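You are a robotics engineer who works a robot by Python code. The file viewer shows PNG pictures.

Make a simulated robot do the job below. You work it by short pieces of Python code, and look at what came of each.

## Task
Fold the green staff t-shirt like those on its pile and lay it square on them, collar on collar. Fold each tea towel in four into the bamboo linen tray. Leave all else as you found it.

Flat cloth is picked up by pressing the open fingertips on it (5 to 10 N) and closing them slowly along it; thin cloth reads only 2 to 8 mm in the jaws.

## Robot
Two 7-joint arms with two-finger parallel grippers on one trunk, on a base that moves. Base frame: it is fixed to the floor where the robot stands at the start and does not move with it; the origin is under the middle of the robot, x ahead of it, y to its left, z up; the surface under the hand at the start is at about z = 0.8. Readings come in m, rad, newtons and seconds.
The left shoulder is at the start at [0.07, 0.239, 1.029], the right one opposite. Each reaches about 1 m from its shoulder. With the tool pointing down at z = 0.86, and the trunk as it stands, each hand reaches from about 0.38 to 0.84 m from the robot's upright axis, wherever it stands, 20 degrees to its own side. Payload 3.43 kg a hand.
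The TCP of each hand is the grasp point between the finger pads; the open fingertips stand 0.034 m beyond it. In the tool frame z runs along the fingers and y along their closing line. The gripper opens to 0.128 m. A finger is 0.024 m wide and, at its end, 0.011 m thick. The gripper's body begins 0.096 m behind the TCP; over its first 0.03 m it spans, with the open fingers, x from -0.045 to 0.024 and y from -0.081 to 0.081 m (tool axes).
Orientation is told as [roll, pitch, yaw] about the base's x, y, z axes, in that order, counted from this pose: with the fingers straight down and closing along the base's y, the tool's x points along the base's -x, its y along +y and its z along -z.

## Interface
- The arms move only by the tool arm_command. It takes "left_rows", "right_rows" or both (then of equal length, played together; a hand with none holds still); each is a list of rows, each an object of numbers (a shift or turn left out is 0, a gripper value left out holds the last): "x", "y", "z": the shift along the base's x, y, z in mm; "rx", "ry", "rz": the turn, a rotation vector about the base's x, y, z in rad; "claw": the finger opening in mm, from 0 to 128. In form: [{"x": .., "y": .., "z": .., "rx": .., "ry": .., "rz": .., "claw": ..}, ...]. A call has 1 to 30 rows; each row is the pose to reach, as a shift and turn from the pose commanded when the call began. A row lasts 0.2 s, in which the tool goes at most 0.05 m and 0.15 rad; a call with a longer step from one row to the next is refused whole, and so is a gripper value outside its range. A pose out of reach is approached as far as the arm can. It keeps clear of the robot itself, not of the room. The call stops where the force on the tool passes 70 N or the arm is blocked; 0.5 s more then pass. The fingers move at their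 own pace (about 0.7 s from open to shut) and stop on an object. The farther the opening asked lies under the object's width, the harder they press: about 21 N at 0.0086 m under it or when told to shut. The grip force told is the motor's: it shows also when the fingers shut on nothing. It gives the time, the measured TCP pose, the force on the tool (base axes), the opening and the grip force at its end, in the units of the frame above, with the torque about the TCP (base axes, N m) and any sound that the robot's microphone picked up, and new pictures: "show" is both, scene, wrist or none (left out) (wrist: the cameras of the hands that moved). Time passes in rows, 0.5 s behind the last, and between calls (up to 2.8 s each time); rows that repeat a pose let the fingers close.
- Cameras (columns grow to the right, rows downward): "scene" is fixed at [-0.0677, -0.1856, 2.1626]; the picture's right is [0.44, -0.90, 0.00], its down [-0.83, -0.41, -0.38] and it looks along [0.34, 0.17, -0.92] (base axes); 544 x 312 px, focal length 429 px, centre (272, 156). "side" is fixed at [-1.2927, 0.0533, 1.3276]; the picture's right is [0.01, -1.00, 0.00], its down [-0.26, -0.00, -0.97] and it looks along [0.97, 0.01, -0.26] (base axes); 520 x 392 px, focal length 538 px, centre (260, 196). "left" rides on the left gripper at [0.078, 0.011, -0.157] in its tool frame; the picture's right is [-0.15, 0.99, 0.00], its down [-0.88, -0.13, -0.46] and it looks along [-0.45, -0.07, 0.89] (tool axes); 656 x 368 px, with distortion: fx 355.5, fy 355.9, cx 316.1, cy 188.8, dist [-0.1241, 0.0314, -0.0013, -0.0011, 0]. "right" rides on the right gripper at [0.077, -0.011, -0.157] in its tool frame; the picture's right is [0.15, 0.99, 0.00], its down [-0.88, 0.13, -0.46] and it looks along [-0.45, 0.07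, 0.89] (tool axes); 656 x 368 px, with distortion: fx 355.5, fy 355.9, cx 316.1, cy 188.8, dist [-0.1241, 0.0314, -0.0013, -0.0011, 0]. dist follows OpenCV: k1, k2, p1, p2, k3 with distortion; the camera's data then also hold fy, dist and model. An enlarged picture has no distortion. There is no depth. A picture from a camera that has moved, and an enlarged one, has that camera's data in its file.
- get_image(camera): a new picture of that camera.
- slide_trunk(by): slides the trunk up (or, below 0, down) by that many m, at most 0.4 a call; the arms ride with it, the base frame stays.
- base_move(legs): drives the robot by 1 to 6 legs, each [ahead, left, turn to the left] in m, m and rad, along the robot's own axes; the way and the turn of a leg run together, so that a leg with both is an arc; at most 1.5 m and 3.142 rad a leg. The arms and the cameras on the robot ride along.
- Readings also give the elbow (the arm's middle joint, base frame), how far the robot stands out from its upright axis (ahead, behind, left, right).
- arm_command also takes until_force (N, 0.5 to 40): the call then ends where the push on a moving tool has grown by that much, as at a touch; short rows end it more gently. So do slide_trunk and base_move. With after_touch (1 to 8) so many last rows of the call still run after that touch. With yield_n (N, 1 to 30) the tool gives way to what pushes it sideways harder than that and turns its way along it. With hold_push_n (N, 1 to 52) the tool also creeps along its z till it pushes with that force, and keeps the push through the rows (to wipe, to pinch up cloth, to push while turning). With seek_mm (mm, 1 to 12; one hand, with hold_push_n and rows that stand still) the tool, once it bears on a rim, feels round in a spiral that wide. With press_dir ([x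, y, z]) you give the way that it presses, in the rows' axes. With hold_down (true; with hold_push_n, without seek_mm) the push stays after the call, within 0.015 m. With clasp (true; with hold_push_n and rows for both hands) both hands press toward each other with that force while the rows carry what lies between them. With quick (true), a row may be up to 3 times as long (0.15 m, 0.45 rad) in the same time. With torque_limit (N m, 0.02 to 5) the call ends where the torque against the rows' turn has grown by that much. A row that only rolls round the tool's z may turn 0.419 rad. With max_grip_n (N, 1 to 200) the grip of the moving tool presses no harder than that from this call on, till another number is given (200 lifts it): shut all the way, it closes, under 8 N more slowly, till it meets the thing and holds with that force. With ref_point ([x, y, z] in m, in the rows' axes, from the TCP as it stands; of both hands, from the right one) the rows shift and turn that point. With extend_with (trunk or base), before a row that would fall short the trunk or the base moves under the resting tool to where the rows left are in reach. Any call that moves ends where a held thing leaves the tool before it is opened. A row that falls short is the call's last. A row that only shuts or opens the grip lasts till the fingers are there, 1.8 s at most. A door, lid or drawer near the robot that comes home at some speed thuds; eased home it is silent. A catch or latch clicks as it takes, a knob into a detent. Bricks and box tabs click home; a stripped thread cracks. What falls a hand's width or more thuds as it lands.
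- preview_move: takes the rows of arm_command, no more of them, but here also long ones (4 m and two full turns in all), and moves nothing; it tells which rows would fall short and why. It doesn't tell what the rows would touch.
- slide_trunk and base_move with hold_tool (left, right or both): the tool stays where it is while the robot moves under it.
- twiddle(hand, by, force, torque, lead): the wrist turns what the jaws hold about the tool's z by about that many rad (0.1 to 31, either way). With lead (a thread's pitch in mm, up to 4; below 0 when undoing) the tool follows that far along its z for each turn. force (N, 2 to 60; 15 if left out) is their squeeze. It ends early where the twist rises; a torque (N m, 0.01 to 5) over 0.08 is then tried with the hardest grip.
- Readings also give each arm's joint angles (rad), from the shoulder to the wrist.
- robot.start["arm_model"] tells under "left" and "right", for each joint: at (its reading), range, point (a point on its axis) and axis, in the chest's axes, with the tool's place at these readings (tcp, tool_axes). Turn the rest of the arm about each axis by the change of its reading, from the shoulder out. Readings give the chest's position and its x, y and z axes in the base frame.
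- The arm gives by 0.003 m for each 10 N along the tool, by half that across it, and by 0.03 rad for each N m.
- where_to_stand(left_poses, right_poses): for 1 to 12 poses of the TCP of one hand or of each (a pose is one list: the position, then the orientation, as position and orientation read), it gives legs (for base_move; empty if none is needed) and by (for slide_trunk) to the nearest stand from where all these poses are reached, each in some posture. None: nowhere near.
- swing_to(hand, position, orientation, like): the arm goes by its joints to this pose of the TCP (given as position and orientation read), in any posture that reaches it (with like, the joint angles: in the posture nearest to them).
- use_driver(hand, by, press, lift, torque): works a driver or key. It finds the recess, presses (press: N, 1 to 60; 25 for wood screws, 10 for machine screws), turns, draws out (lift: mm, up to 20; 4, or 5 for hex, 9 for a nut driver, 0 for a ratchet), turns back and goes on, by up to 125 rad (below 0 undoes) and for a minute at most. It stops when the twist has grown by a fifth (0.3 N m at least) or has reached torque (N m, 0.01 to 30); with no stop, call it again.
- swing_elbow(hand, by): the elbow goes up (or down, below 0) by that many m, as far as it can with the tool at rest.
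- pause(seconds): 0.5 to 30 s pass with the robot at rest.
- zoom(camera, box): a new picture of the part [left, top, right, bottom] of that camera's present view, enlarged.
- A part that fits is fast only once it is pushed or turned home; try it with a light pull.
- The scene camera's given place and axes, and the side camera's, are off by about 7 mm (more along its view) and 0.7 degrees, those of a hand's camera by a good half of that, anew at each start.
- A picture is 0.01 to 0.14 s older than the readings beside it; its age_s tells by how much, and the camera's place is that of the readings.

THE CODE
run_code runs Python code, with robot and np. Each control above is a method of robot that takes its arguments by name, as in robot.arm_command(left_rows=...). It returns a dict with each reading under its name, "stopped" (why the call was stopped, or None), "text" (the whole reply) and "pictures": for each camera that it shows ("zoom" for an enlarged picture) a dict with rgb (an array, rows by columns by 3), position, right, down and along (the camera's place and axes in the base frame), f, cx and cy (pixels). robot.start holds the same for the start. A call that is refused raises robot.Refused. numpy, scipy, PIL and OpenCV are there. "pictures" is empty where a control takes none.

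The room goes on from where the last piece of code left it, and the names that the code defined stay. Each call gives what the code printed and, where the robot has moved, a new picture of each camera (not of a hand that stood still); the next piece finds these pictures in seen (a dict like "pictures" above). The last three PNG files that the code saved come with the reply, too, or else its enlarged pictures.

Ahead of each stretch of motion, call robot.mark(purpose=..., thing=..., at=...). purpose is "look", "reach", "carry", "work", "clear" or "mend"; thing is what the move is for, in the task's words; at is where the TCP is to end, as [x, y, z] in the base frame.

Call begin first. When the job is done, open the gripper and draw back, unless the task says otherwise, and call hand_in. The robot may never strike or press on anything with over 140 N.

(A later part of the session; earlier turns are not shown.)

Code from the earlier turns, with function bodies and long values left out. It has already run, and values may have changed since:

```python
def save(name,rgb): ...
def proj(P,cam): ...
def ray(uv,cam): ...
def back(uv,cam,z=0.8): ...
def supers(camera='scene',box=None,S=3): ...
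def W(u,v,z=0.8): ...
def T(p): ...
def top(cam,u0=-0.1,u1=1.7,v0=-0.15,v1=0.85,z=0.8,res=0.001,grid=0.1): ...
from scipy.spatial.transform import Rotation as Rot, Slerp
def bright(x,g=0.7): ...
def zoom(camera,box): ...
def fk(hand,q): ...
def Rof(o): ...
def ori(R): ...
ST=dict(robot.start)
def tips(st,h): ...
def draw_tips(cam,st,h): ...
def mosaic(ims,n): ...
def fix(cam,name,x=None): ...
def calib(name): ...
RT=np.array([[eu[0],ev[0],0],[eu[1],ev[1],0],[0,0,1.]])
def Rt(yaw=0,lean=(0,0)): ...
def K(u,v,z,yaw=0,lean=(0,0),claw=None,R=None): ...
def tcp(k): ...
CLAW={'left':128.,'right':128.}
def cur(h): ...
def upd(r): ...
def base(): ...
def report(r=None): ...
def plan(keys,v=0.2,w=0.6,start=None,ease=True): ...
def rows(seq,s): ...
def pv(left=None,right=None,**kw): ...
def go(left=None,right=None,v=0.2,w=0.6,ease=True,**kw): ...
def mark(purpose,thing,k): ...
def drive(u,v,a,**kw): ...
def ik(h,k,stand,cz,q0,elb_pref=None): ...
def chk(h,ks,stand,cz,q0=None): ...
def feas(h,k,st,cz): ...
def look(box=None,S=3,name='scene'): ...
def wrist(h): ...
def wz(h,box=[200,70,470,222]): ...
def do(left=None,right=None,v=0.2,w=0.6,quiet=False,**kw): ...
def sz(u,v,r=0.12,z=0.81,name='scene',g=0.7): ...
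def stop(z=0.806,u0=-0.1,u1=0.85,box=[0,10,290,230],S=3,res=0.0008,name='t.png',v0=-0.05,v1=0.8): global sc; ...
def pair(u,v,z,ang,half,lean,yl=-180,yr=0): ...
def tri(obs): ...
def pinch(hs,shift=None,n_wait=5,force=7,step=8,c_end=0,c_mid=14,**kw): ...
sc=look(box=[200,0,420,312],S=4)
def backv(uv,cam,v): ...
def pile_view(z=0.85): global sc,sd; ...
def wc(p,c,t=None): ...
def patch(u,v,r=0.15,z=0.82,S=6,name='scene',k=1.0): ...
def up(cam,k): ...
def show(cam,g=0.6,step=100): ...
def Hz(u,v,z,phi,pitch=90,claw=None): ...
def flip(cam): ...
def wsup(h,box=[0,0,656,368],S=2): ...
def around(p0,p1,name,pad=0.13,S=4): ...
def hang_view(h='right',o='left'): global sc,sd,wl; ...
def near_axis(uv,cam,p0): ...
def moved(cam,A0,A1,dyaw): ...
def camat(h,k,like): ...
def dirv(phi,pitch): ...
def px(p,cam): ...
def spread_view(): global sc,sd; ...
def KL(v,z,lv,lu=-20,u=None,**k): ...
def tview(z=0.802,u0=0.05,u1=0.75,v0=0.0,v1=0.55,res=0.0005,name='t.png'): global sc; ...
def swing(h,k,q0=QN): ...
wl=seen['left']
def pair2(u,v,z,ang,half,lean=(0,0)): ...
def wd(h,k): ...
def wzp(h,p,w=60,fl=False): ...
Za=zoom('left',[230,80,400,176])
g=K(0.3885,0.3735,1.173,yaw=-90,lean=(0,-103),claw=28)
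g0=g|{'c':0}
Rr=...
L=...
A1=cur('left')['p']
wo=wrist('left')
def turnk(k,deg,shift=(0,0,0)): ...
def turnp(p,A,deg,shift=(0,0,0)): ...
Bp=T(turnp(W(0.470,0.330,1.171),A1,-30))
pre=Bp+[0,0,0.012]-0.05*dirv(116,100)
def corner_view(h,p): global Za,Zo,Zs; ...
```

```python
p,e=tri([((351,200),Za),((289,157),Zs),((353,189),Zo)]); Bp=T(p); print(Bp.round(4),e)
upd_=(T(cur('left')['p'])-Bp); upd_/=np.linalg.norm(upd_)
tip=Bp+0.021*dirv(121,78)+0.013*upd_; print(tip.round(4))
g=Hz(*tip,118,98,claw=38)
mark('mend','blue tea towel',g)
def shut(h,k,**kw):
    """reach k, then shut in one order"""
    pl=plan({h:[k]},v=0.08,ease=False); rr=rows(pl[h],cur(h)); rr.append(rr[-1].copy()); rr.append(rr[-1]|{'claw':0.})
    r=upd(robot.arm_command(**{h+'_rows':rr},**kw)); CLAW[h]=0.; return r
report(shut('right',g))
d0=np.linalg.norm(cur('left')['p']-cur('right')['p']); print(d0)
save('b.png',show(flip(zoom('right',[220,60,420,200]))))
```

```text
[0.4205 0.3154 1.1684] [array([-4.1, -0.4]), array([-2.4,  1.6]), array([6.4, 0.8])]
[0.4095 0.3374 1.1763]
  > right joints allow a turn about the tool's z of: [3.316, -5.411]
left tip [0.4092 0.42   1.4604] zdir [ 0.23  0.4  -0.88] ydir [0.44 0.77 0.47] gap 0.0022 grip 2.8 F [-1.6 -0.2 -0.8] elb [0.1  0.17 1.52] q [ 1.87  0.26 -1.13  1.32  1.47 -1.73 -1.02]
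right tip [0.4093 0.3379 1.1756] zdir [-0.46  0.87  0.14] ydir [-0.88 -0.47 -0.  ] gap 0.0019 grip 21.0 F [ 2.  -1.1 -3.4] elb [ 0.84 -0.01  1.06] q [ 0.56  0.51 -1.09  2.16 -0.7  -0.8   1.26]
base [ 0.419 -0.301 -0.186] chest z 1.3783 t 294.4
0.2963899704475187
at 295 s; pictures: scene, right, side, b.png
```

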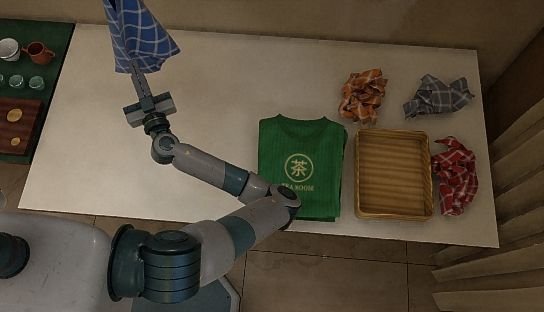

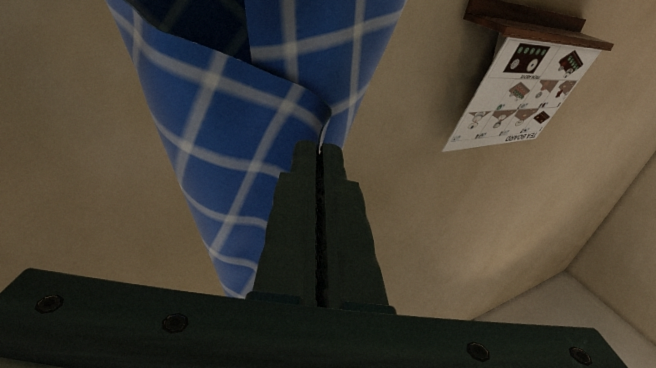

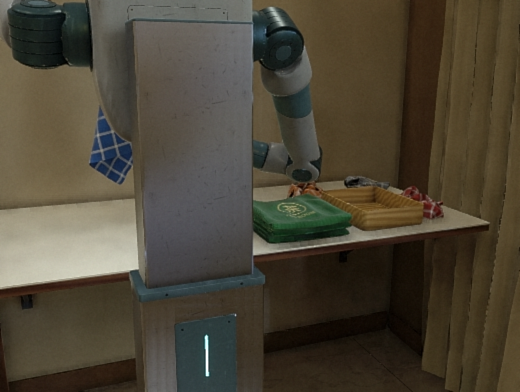

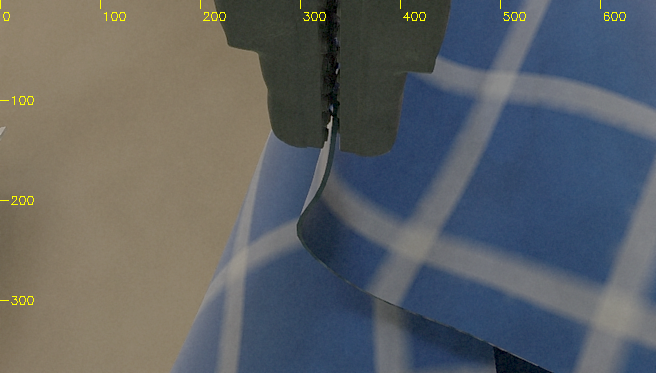

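```python
uL,uR=0.27,0.57
L=[K(0.36,0.40,1.44,yaw=-110,lean=(-18,-22)),K(0.30,0.33,1.36,yaw=-98,lean=(-26,-10)),K(uL,0.25,1.27,yaw=-90,lean=(-30,0))]
Rr=[K(0.48,0.335,1.185,yaw=40,lean=(38,-58)),K(0.55,0.30,1.215,yaw=68,lean=(32,-26)),K(uR,0.25,1.27,yaw=90,lean=(22,0))]
print([round(np.linalg.norm(a['p']-b['p']),3) for a,b in zip(L,Rr)],[wd('right',k) for k in Rr])
def maxdist(L,Rr):
    pl=plan({'left':L,'right':Rr}); return max(np.linalg.norm(a['p']-b['p']) for a,b in zip(pl['left'],pl['right']))
print(maxdist(L,Rr)); assert maxdist(L,Rr)<0.303
mark('work','blue tea towel',L[-1])
do(L,Rr,v=0.16,w=0.6); spread_view()
```

```text
[np.float64(0.289), np.float64(0.291), np.float64(0.3)] [0.37, 0.421, 0.501]
0.30000000000000004
16 rows: every row is in reach
  > left joints allow a turn about the tool's z of: [2.618, -3.491]
  > right joints allow a turn about the tool's z of: [4.014, -2.618]
left tip [0.2706 0.2498 1.2699] zdir [ 0.5   0.   -0.87] ydir [0. 1. 0.] gap 0.0022 grip 2.8 F [-0.7  0.2 -0.8] elb [-0.11  0.08  1.34] q [ 1.4   0.82 -0.95  1.94  1.86 -1.6  -0.41]
right tip [0.5697 0.2501 1.2705] zdir [-0.37 -0.   -0.93] ydir [ 0. -1.  0.] gap 0.0019 grip 21.2 F [-3.2 -0.8 -0.6] elb [0.95 0.08 1.44] q [ 1.75  0.82 -1.42  1.92  1.95 -1.45 -0.43]
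base [ 0.419 -0.301 -0.186] chest z 1.3788 t 299.7
at 302 s; pictures: scene, right, left, side, a.png, b.png
```

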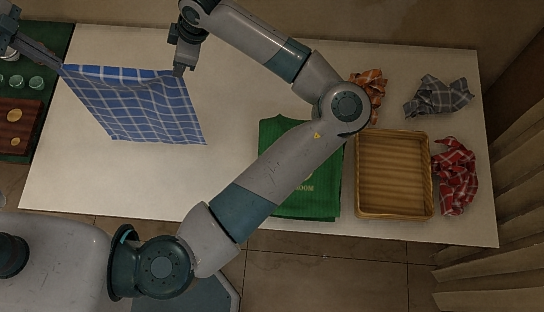

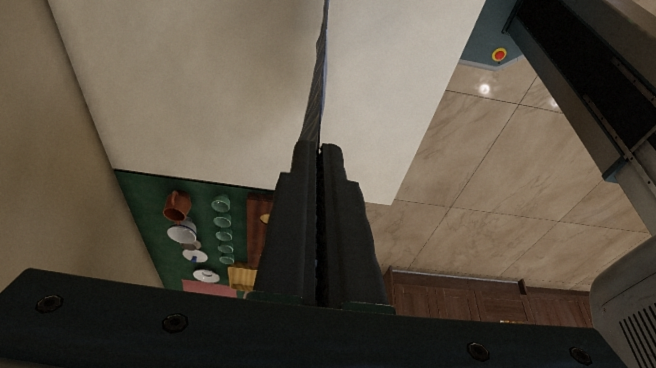

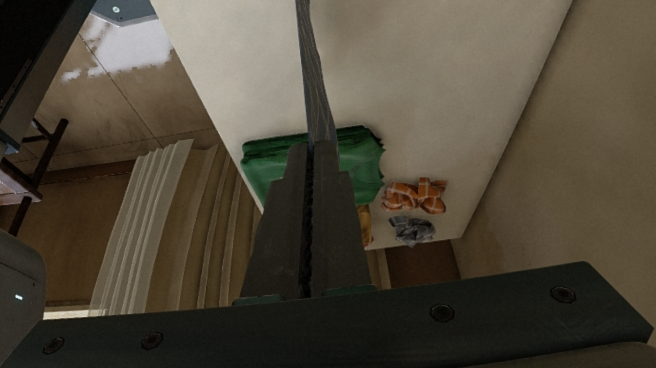

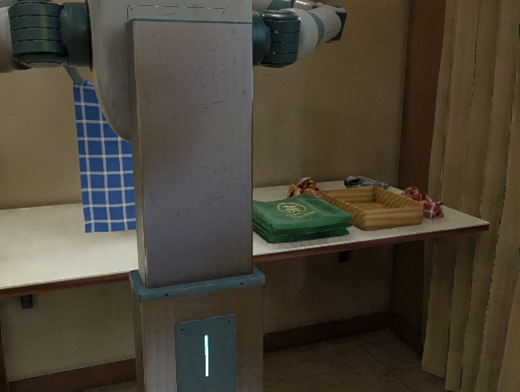

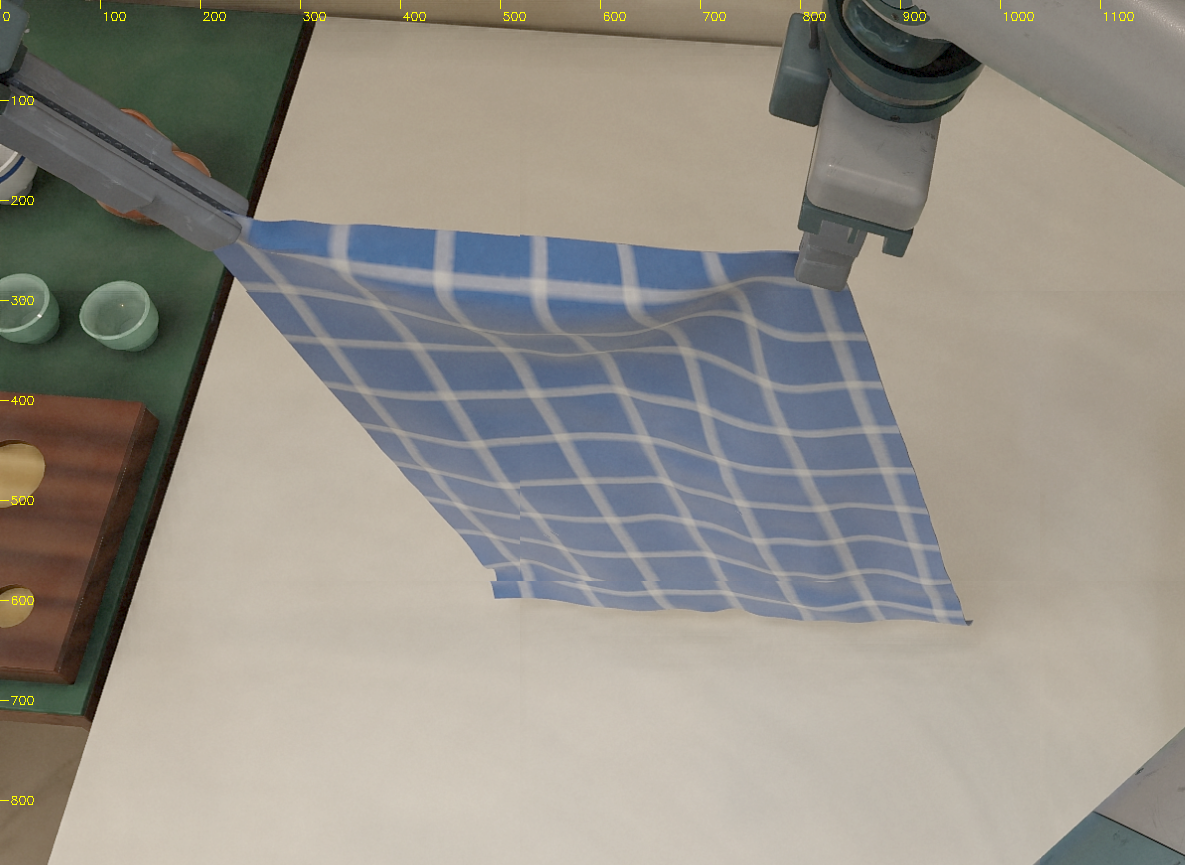

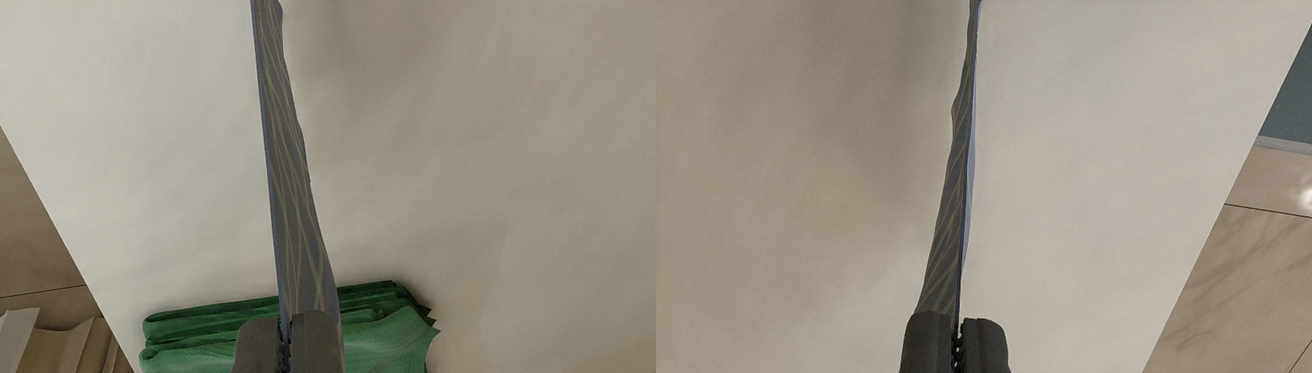

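```python
uL,uR=0.268,0.572
def two(v,z,lv=0,lu=(-25,20),du=0,dv=0,c=None,t=None):
    a=K(uL+du,v-dv,z,yaw=-90,lean=(lu[0],lv),claw=c); b=K(uR+du,v+dv,z,yaw=90,lean=(lu[1],lv),claw=c)
    if t: a['t']=t; b['t']=t
    return a,b
def do2(seq,**kw): return do([s[0] for s in seq],[s[1] for s in seq],**kw)
seq=[two(v,z) for v,z in[(0.19,1.262),(0.15,1.24),(0.178,1.22),(0.24,1.17),(0.34,1.085),(0.465,0.97)]]
mark('work','blue tea towel',seq[-1][0])
do2(seq,v=0.16); tview()
```

```text
18 rows: every row is in reach
  > left joints allow a turn about the tool's z of: [1.745, -4.189]
  > right joints allow a turn about the tool's z of: [4.189, -1.745]
left tip [0.268  0.4648 0.9698] zdir [ 0.42  0.   -0.91] ydir [0. 1. 0.] gap 0.0022 grip 3.0 F [-0.4 -0.3 -0.5] elb [0.03 0.14 1.23] q [ 1.17  0.44 -1.14  0.98  1.53 -1.37 -1.14]
right tip [0.573  0.4647 0.9696] zdir [-0.34 -0.   -0.94] ydir [-0. -1.  0.] gap 0.0019 grip 20.9 F [-3.  -1.2 -0.6] elb [0.81 0.16 1.29] q [ 1.34  0.44 -1.54  0.99  1.75 -1.22 -1.1 ]
base [ 0.419 -0.301 -0.186] chest z 1.3779 t 305.7
at 306 s; pictures: scene, right, left, side, t.png
```

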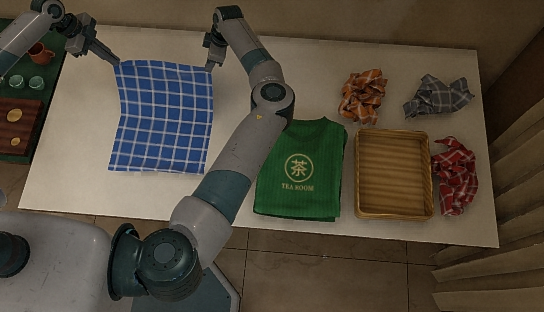

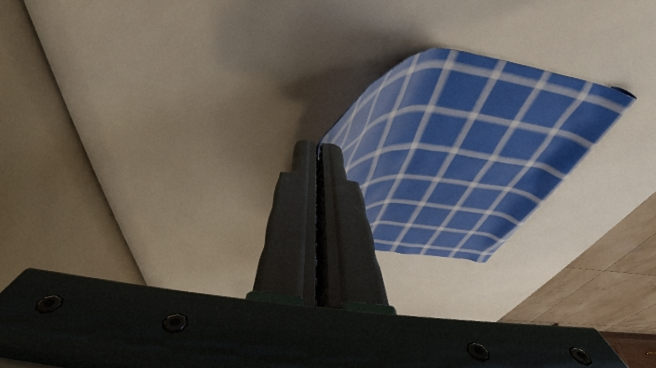

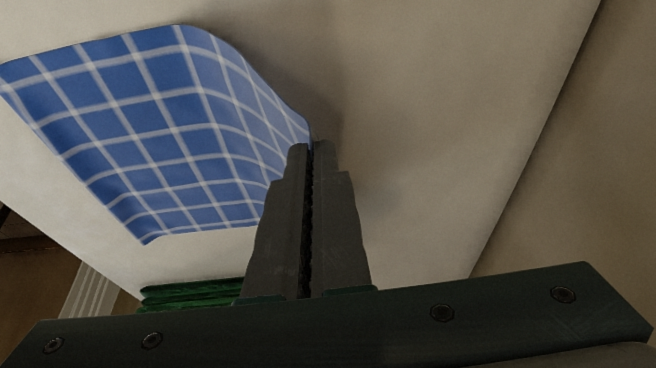

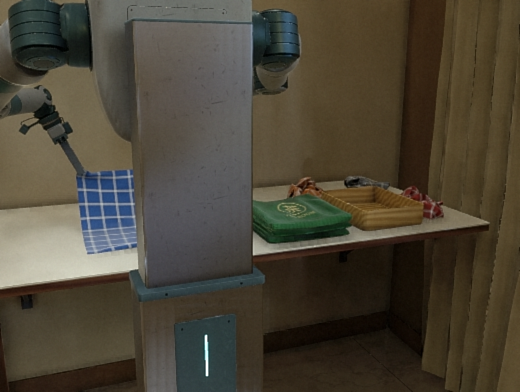

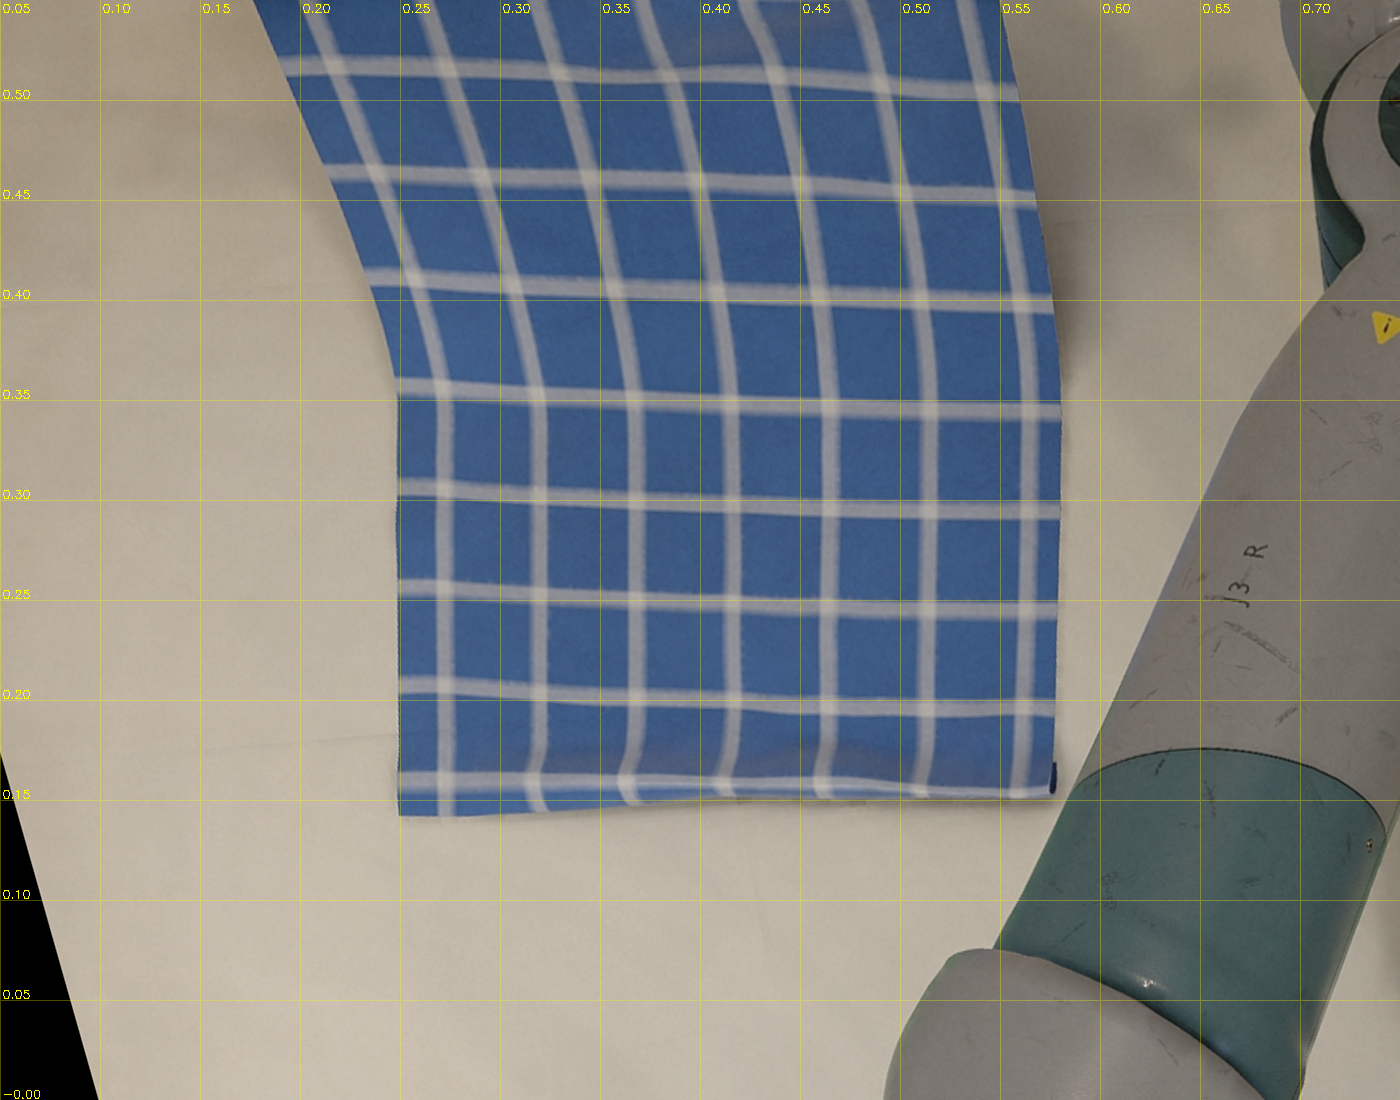

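```python
seq=[two(0.50,0.972,-10),two(0.52,0.972,-16)]
mark('work','blue tea towel',seq[-1][0])
do2(seq,v=0.1); tview()
```

```text
4 rows: every row is in reach
  > left joints allow a turn about the tool's z of: [1.745, -4.189]
  > right joints allow a turn about the tool's z of: [4.014, -1.92]
left tip [0.2679 0.5202 0.9715] zdir [ 0.42  0.26 -0.87] ydir [-0.06  0.96  0.26] gap 0.0022 grip 2.9 F [-1.6 -0.3 -0.8] elb [0.01 0.14 1.23] q [ 1.14  0.47 -1.15  1.07  1.39 -1.11 -1.11]
right tip [0.5716 0.5207 0.9719] zdir [-0.34  0.27 -0.9 ] ydir [-0.05 -0.96 -0.27] gap 0.0019 grip 20.8 F [-3.1 -2.3 -0.5] elb [0.83 0.15 1.28] q [ 1.33  0.48 -1.55  1.08  1.56 -0.96 -1.01]
base [ 0.419 -0.301 -0.186] chest z 1.378 t 307.4
at 308 s; pictures: scene, right, left, side, t.png
```

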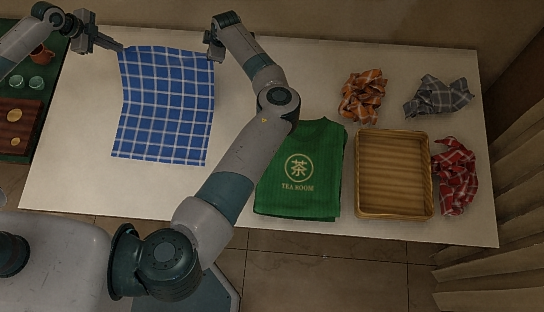

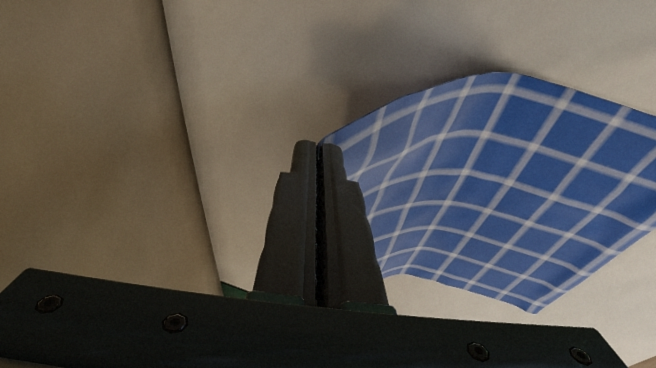

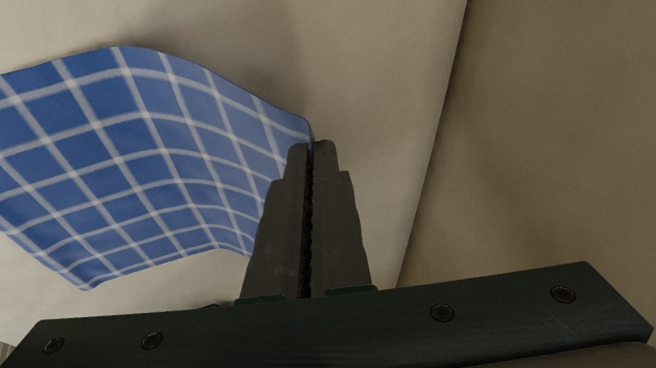

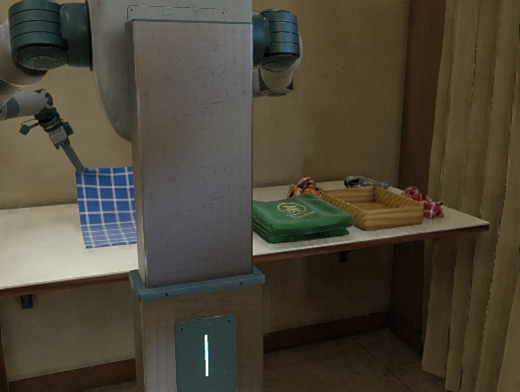

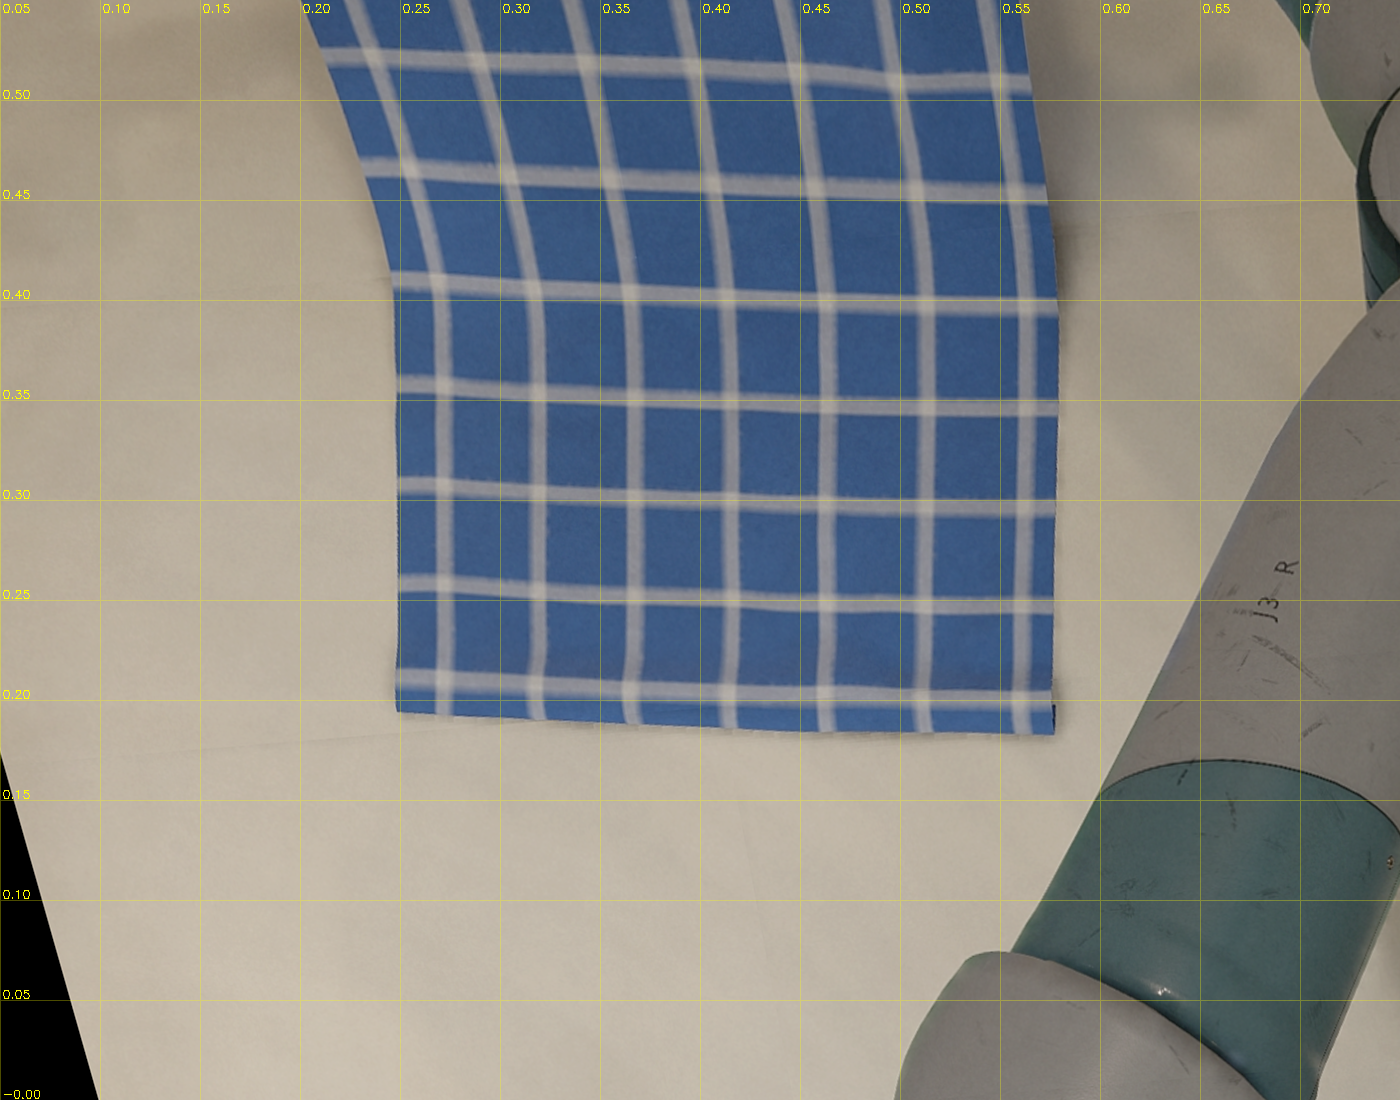

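```python
save('a.png',mosaic([show(zoom('side',[70,215,150,275])),show(sz(0.55,0.2,r=0.07,z=0.8)),show(zoom('left',[20,200,200,320])),show(zoom('right',[470,200,656,320]))],2))
```

```text
at 308 s; pictures: a.png
```

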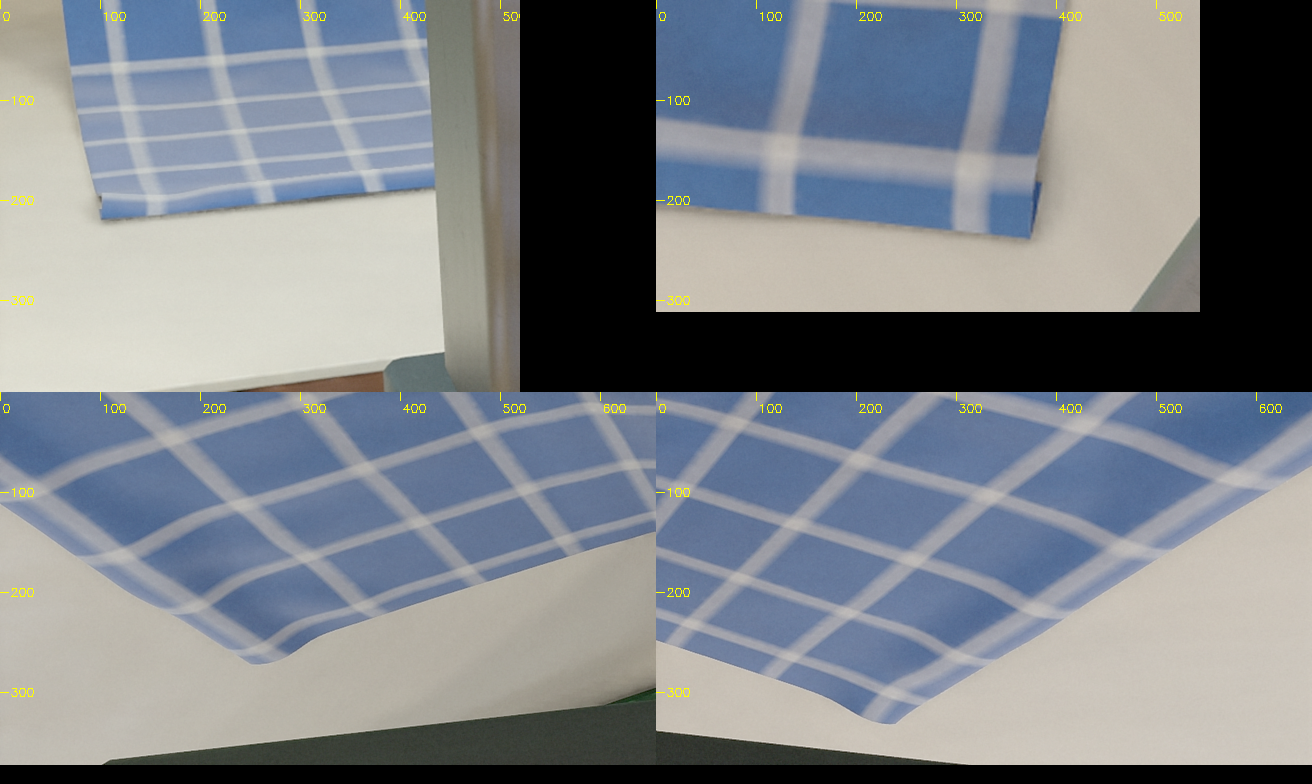

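```python
uL,uR=0.263,0.566
seq=[two(0.43,0.975,-20,dv=-0.002),two(0.33,0.93,-32,dv=-0.003),two(0.255,0.86,-44,(-22,18),dv=-0.004),two(0.218,0.82,-52,(-20,16),dv=-0.005)]
mark('work','blue tea towel',seq[-1][0])
do2(seq,v=0.15); tview()
```

```text
14 rows: every row is in reach
  > left joints allow a turn about the tool's z of: [4.014, -3.665]
  > right joints allow a turn about the tool's z of: [4.712, -4.014]
left tip [0.2631 0.2221 0.8209] zdir [ 0.3   0.77 -0.56] ydir [-0.15  0.62  0.77] gap 0.0022 grip 3.2 F [-2.4  0.7 -0.7] elb [-0.09 -0.17  1.05] q [ 0.13  0.76 -1.02  2.   -0.36 -0.75 -0.09]
right tip [0.5663 0.2125 0.8202] zdir [-0.24  0.78 -0.58] ydir [-0.12 -0.61 -0.78] gap 0.0019 grip 21.3 F [-3.3 -3.  -0.4] elb [ 0.94 -0.07  1.1 ] q [ 0.53  0.78 -1.59  2.03 -0.48 -1.04  0.28]
base [ 0.419 -0.301 -0.186] chest z 1.3792 t 310.9
at 311 s; pictures: scene, right, left, side, t.png
```

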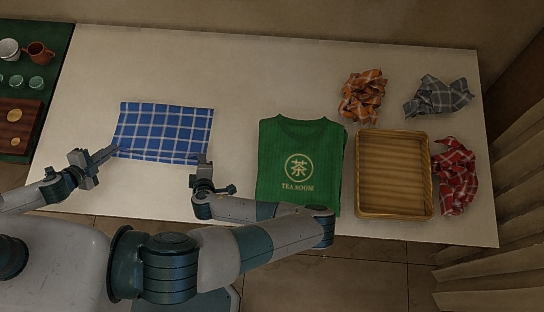

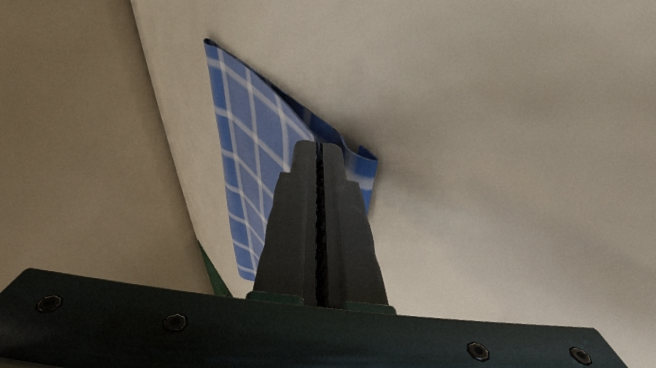

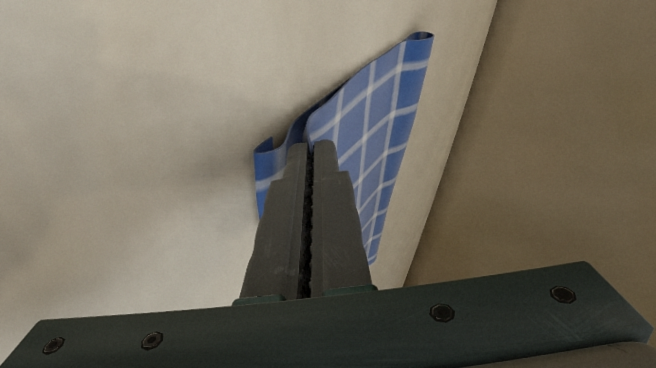

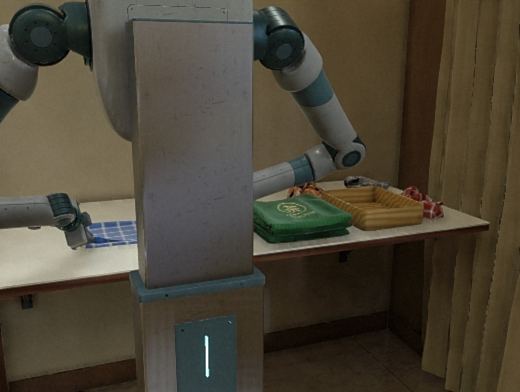

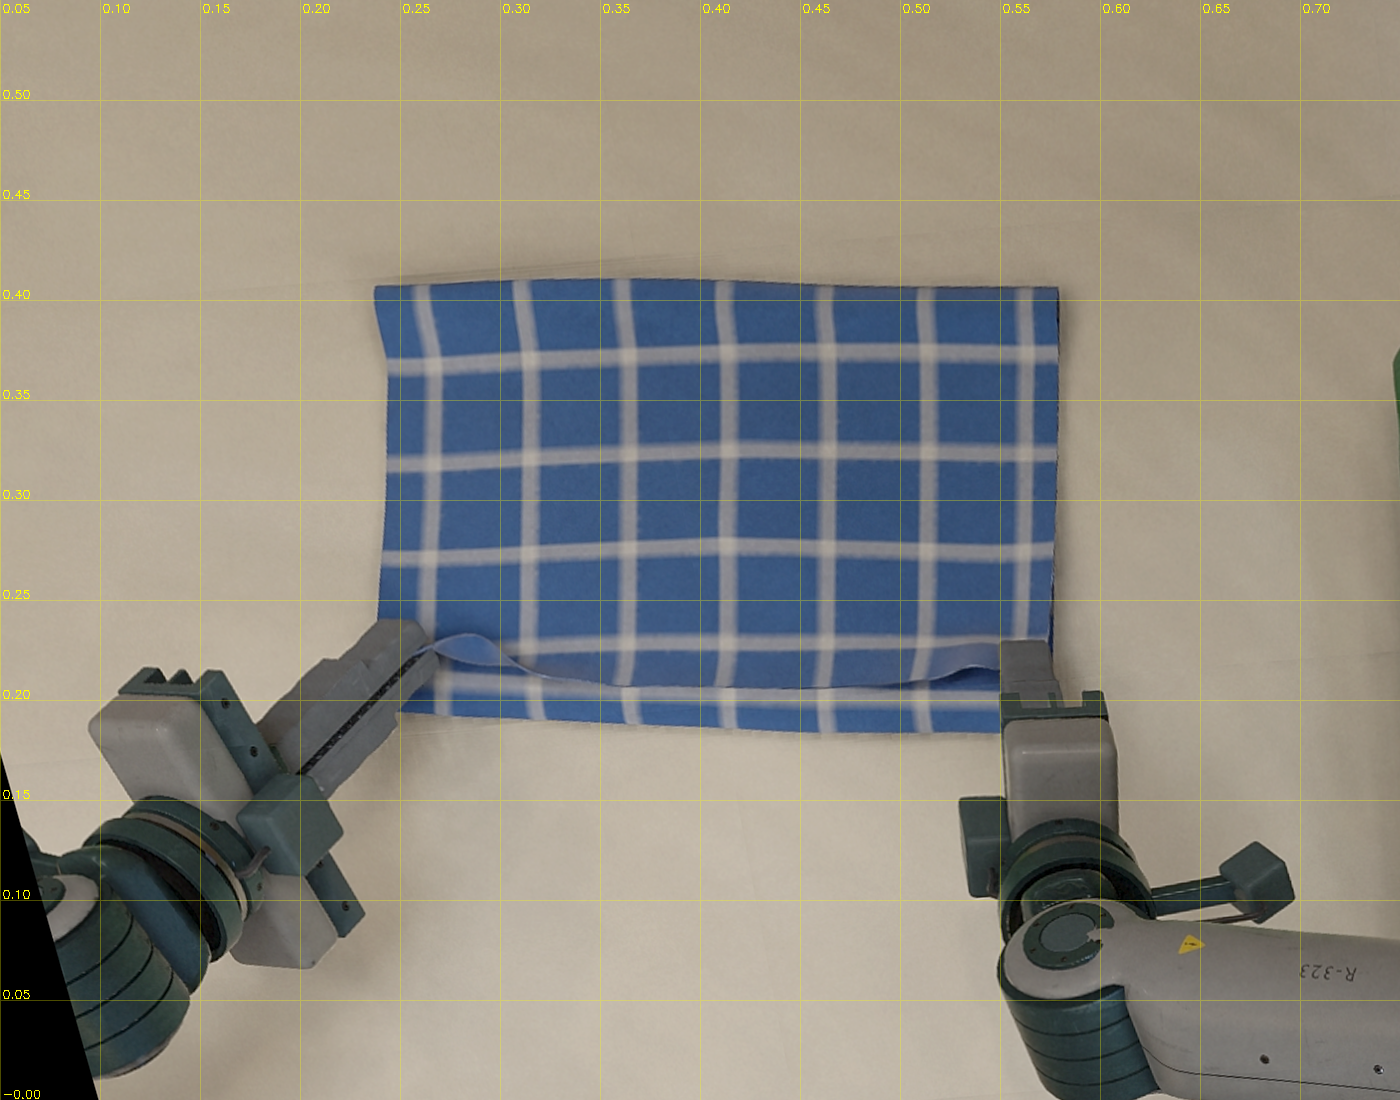

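```python
def release(c,left=None,right=None,v=0.15,w=0.65,quiet=False):
    keys={h:k for h,k in(('left',left),('right',right)) if k}
    for h in keys: CLAW[h]=float(c)
    if 'fall short' in pv(left=left,right=right,v=v,w=w): 
        for h in keys: CLAW[h]=0.
        raise RuntimeError('not in reach')
    pl=plan(keys,v,w); s={h:cur(h) for h in pl}; N=len(next(iter(pl.values()))); n1=min(N,29)
    if N>29: n1=N//2
    r=upd(robot.arm_command(**{h+'_rows':[dict(claw=float(c))]+rows(pl[h][:n1],s[h]) for h in pl}))
    if N>n1 and not r['stopped']: r=upd(robot.arm_command(**{h+'_rows':rows(pl[h][n1:],pl[h][n1-1]) for h in pl}))
    for h in pl: CLAW[h]=pl[h][-1]['c']
    if not quiet: report(r)
    return r
a,b=two(0.197,0.836,-52,(-20,16),dv=-0.005); a['p']=a['p']+RT@np.array([-0.008,0,0]); b['p']=b['p']+RT@np.array([0.006,0,0])
L=[a,K(0.29,0.19,0.885,yaw=-65,lean=(-12,-30),claw=40),K(0.39,0.183,0.875,yaw=-15,lean=(0,-6),claw=70),K(0.412,0.185,0.835,yaw=-1,claw=72)]
Rr=[b,K(0.56,0.24,0.895,yaw=115,lean=(10,-30),claw=40),K(0.44,0.38,0.88,yaw=165,lean=(0,-6),claw=70),K(0.411,0.388,0.835,yaw=179,claw=72)]
mark('reach','blue tea towel',L[-1])
release(14,L,Rr)
def pair_view(z=0.803,r=0.13):
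    ims=[]
    for h in('left','right'):
        c=T(cur(h)['p']); im=top(wrist(h),c[0]-0.2,c[0]+0.2,c[1]-0.07,c[1]+0.07,res=0.0003,grid=0.02,z=z); ims.append(im)
    save('a.png',mosaic(ims[::-1],1))
pair_view()
```

```text
17 rows: every row is in reach
  > left joints allow a turn about the tool's z of: [4.538, -2.094]
  > right joints allow a turn about the tool's z of: [5.236, -0.698]
left tip [0.4122 0.1846 0.8345] zdir [ 0. -0. -1.] ydir [-1.    0.02 -0.  ] gap 0.0702 grip 0.1 F [-0.5  0.9  0.7] elb [ 0.15 -0.01  1.01] q [ 0.49  0.13 -0.88  1.75  0.49 -1.94  0.97]
right tip [0.4106 0.3879 0.8353] zdir [ 0.   -0.01 -1.  ] ydir [ 1.   -0.01  0.  ] gap 0.07 grip 0.1 F [-5.1 -1.8  0.9] elb [0.64 0.18 1.24] q [ 1.26  0.03 -1.83  0.91  1.48 -1.18 -2.19]
base [ 0.419 -0.301 -0.186] chest z 1.3787 t 315.4
at 315 s; pictures: scene, right, left, side, a.png
```

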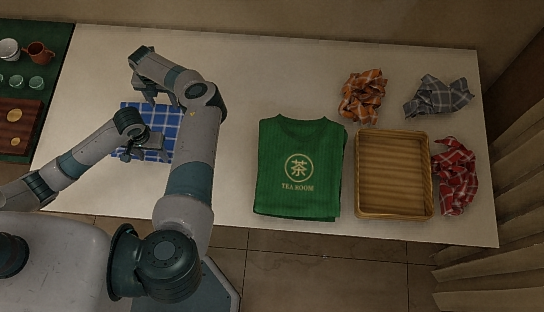

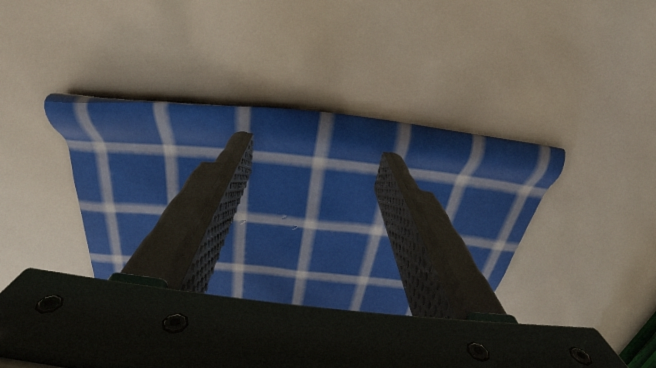

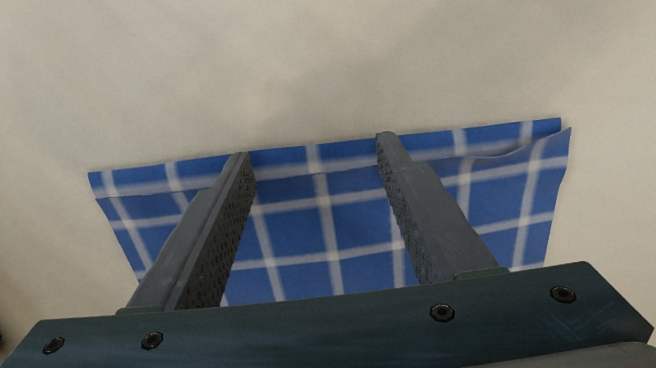

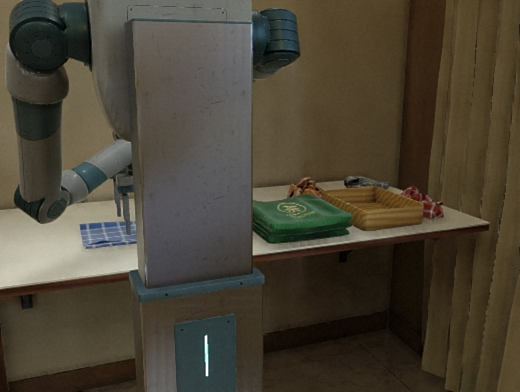

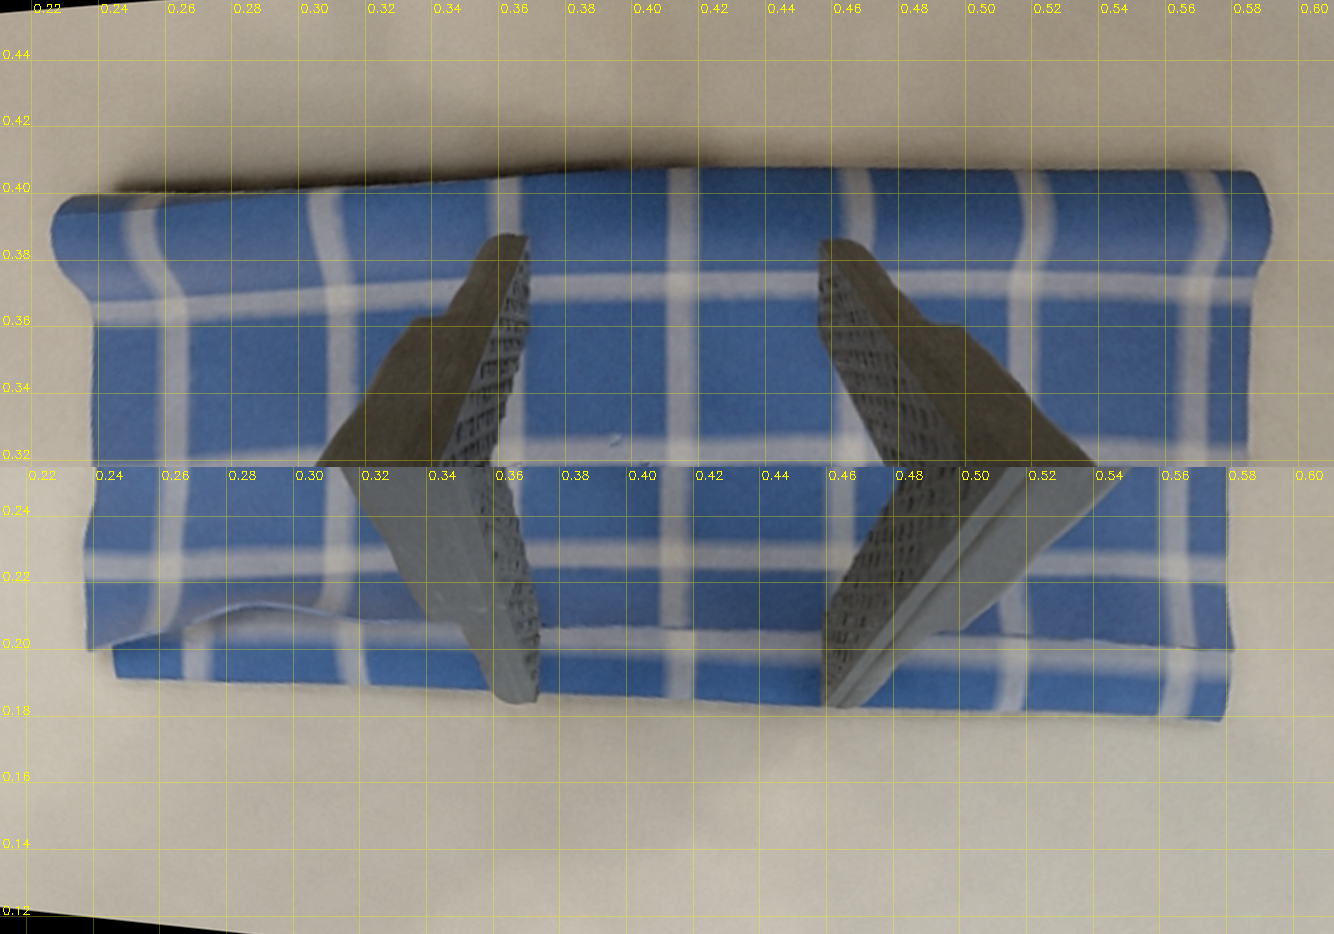

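```python
gL=K(0.412,0.1875,0.808,yaw=-1.5,claw=72); gR=K(0.412,0.393,0.808,yaw=180,claw=72)
mark('work','blue tea towel',gL)
do([gL],[gR],v=0.1,quiet=True,ease=False)
def pinch(hs,shift=None,n_wait=3,force=7,step=9,c_mid=16,**kw):
    c0=max(CLAW[h] for h in hs); n=int(np.ceil((c0-c_mid)/step)); R={}
    for h in hs:
        cs=[CLAW[h]]*n_wait+list(np.linspace(CLAW[h],c_mid,n+1)[1:])+[0.]
        rr=[]
        for c in cs:
            d=np.zeros(3)
            if shift and h in shift: d=RT@np.array(list(shift[h])+[0.])*(CLAW[h]-max(c,c_mid))/2
            rr.append(dict(x=float(d[0]),y=float(d[1]),z=0.,claw=float(c)))
        R[h+'_rows']=rr
    r=upd(robot.arm_command(**R,hold_push_n=force,**kw))
    for h in hs: CLAW[h]=0.
    return r
r=pinch(['left','right']); report(r)
a=[wz('left',[180,40,460,197]),wz('right',[180,40,460,197])]
do([K(0.412,0.1875,0.85,yaw=-1)],[K(0.412,0.393,0.85,yaw=180)],v=0.08)
save('a.png',mosaic(a+[wz('left',[140,0,500,202]),wz('right',[140,0,500,202])],2))
```

```text
3 rows: every row is in reach
  > left joints allow a turn about the tool's z of: [4.538, -1.571]
  > right joints allow a turn about the tool's z of: [5.236, -0.698]
left tip [0.4123 0.1881 0.8021] zdir [ 0.  0. -1.] ydir [-1.    0.03 -0.  ] gap 0.0068 grip 6.1 F [-0.4  0.6  6.5] elb [ 0.15 -0.02  1.01] q [ 0.47  0.13 -0.9   1.68  0.46 -1.85  0.94]
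right tip [0.4122 0.3937 0.8024] zdir [ 0.  0. -1.] ydir [ 1. -0.  0.] gap 0.0042 grip 12.7 F [-5.5 -2.9  7.4] elb [0.62 0.17 1.22] q [ 1.2  -0.02 -1.82  0.78  1.46 -1.14 -2.28]
base [ 0.419 -0.301 -0.186] chest z 1.3787 t 325.5
4 rows: every row is in reach
  > left joints allow a turn about the tool's z of: [4.538, -2.094]
  > right joints allow a turn about the tool's z of: [5.236, -0.698]
left tip [0.4111 0.1874 0.8476] zdir [ 0.   -0.01 -1.  ] ydir [-1.    0.02 -0.  ] gap 0.0066 grip 5.6 F [-0.5  0.5 -0.6] elb [0.14 0.01 1.03] q [ 0.55  0.16 -0.94  1.77  0.58 -1.94  1.04]
right tip [0.4127 0.3932 0.8476] zdir [ 0. -0. -1.] ydir [1.   0.01 0.  ] gap 0.0042 grip 12.5 F [-5.5 -1.4  0.2] elb [0.64 0.18 1.25] q [ 1.27  0.04 -1.8   0.92  1.47 -1.2  -2.21]
base [ 0.419 -0.301 -0.186] chest z 1.3788 t 326.9
at 327 s; pictures: scene, right, left, side, a.png
```

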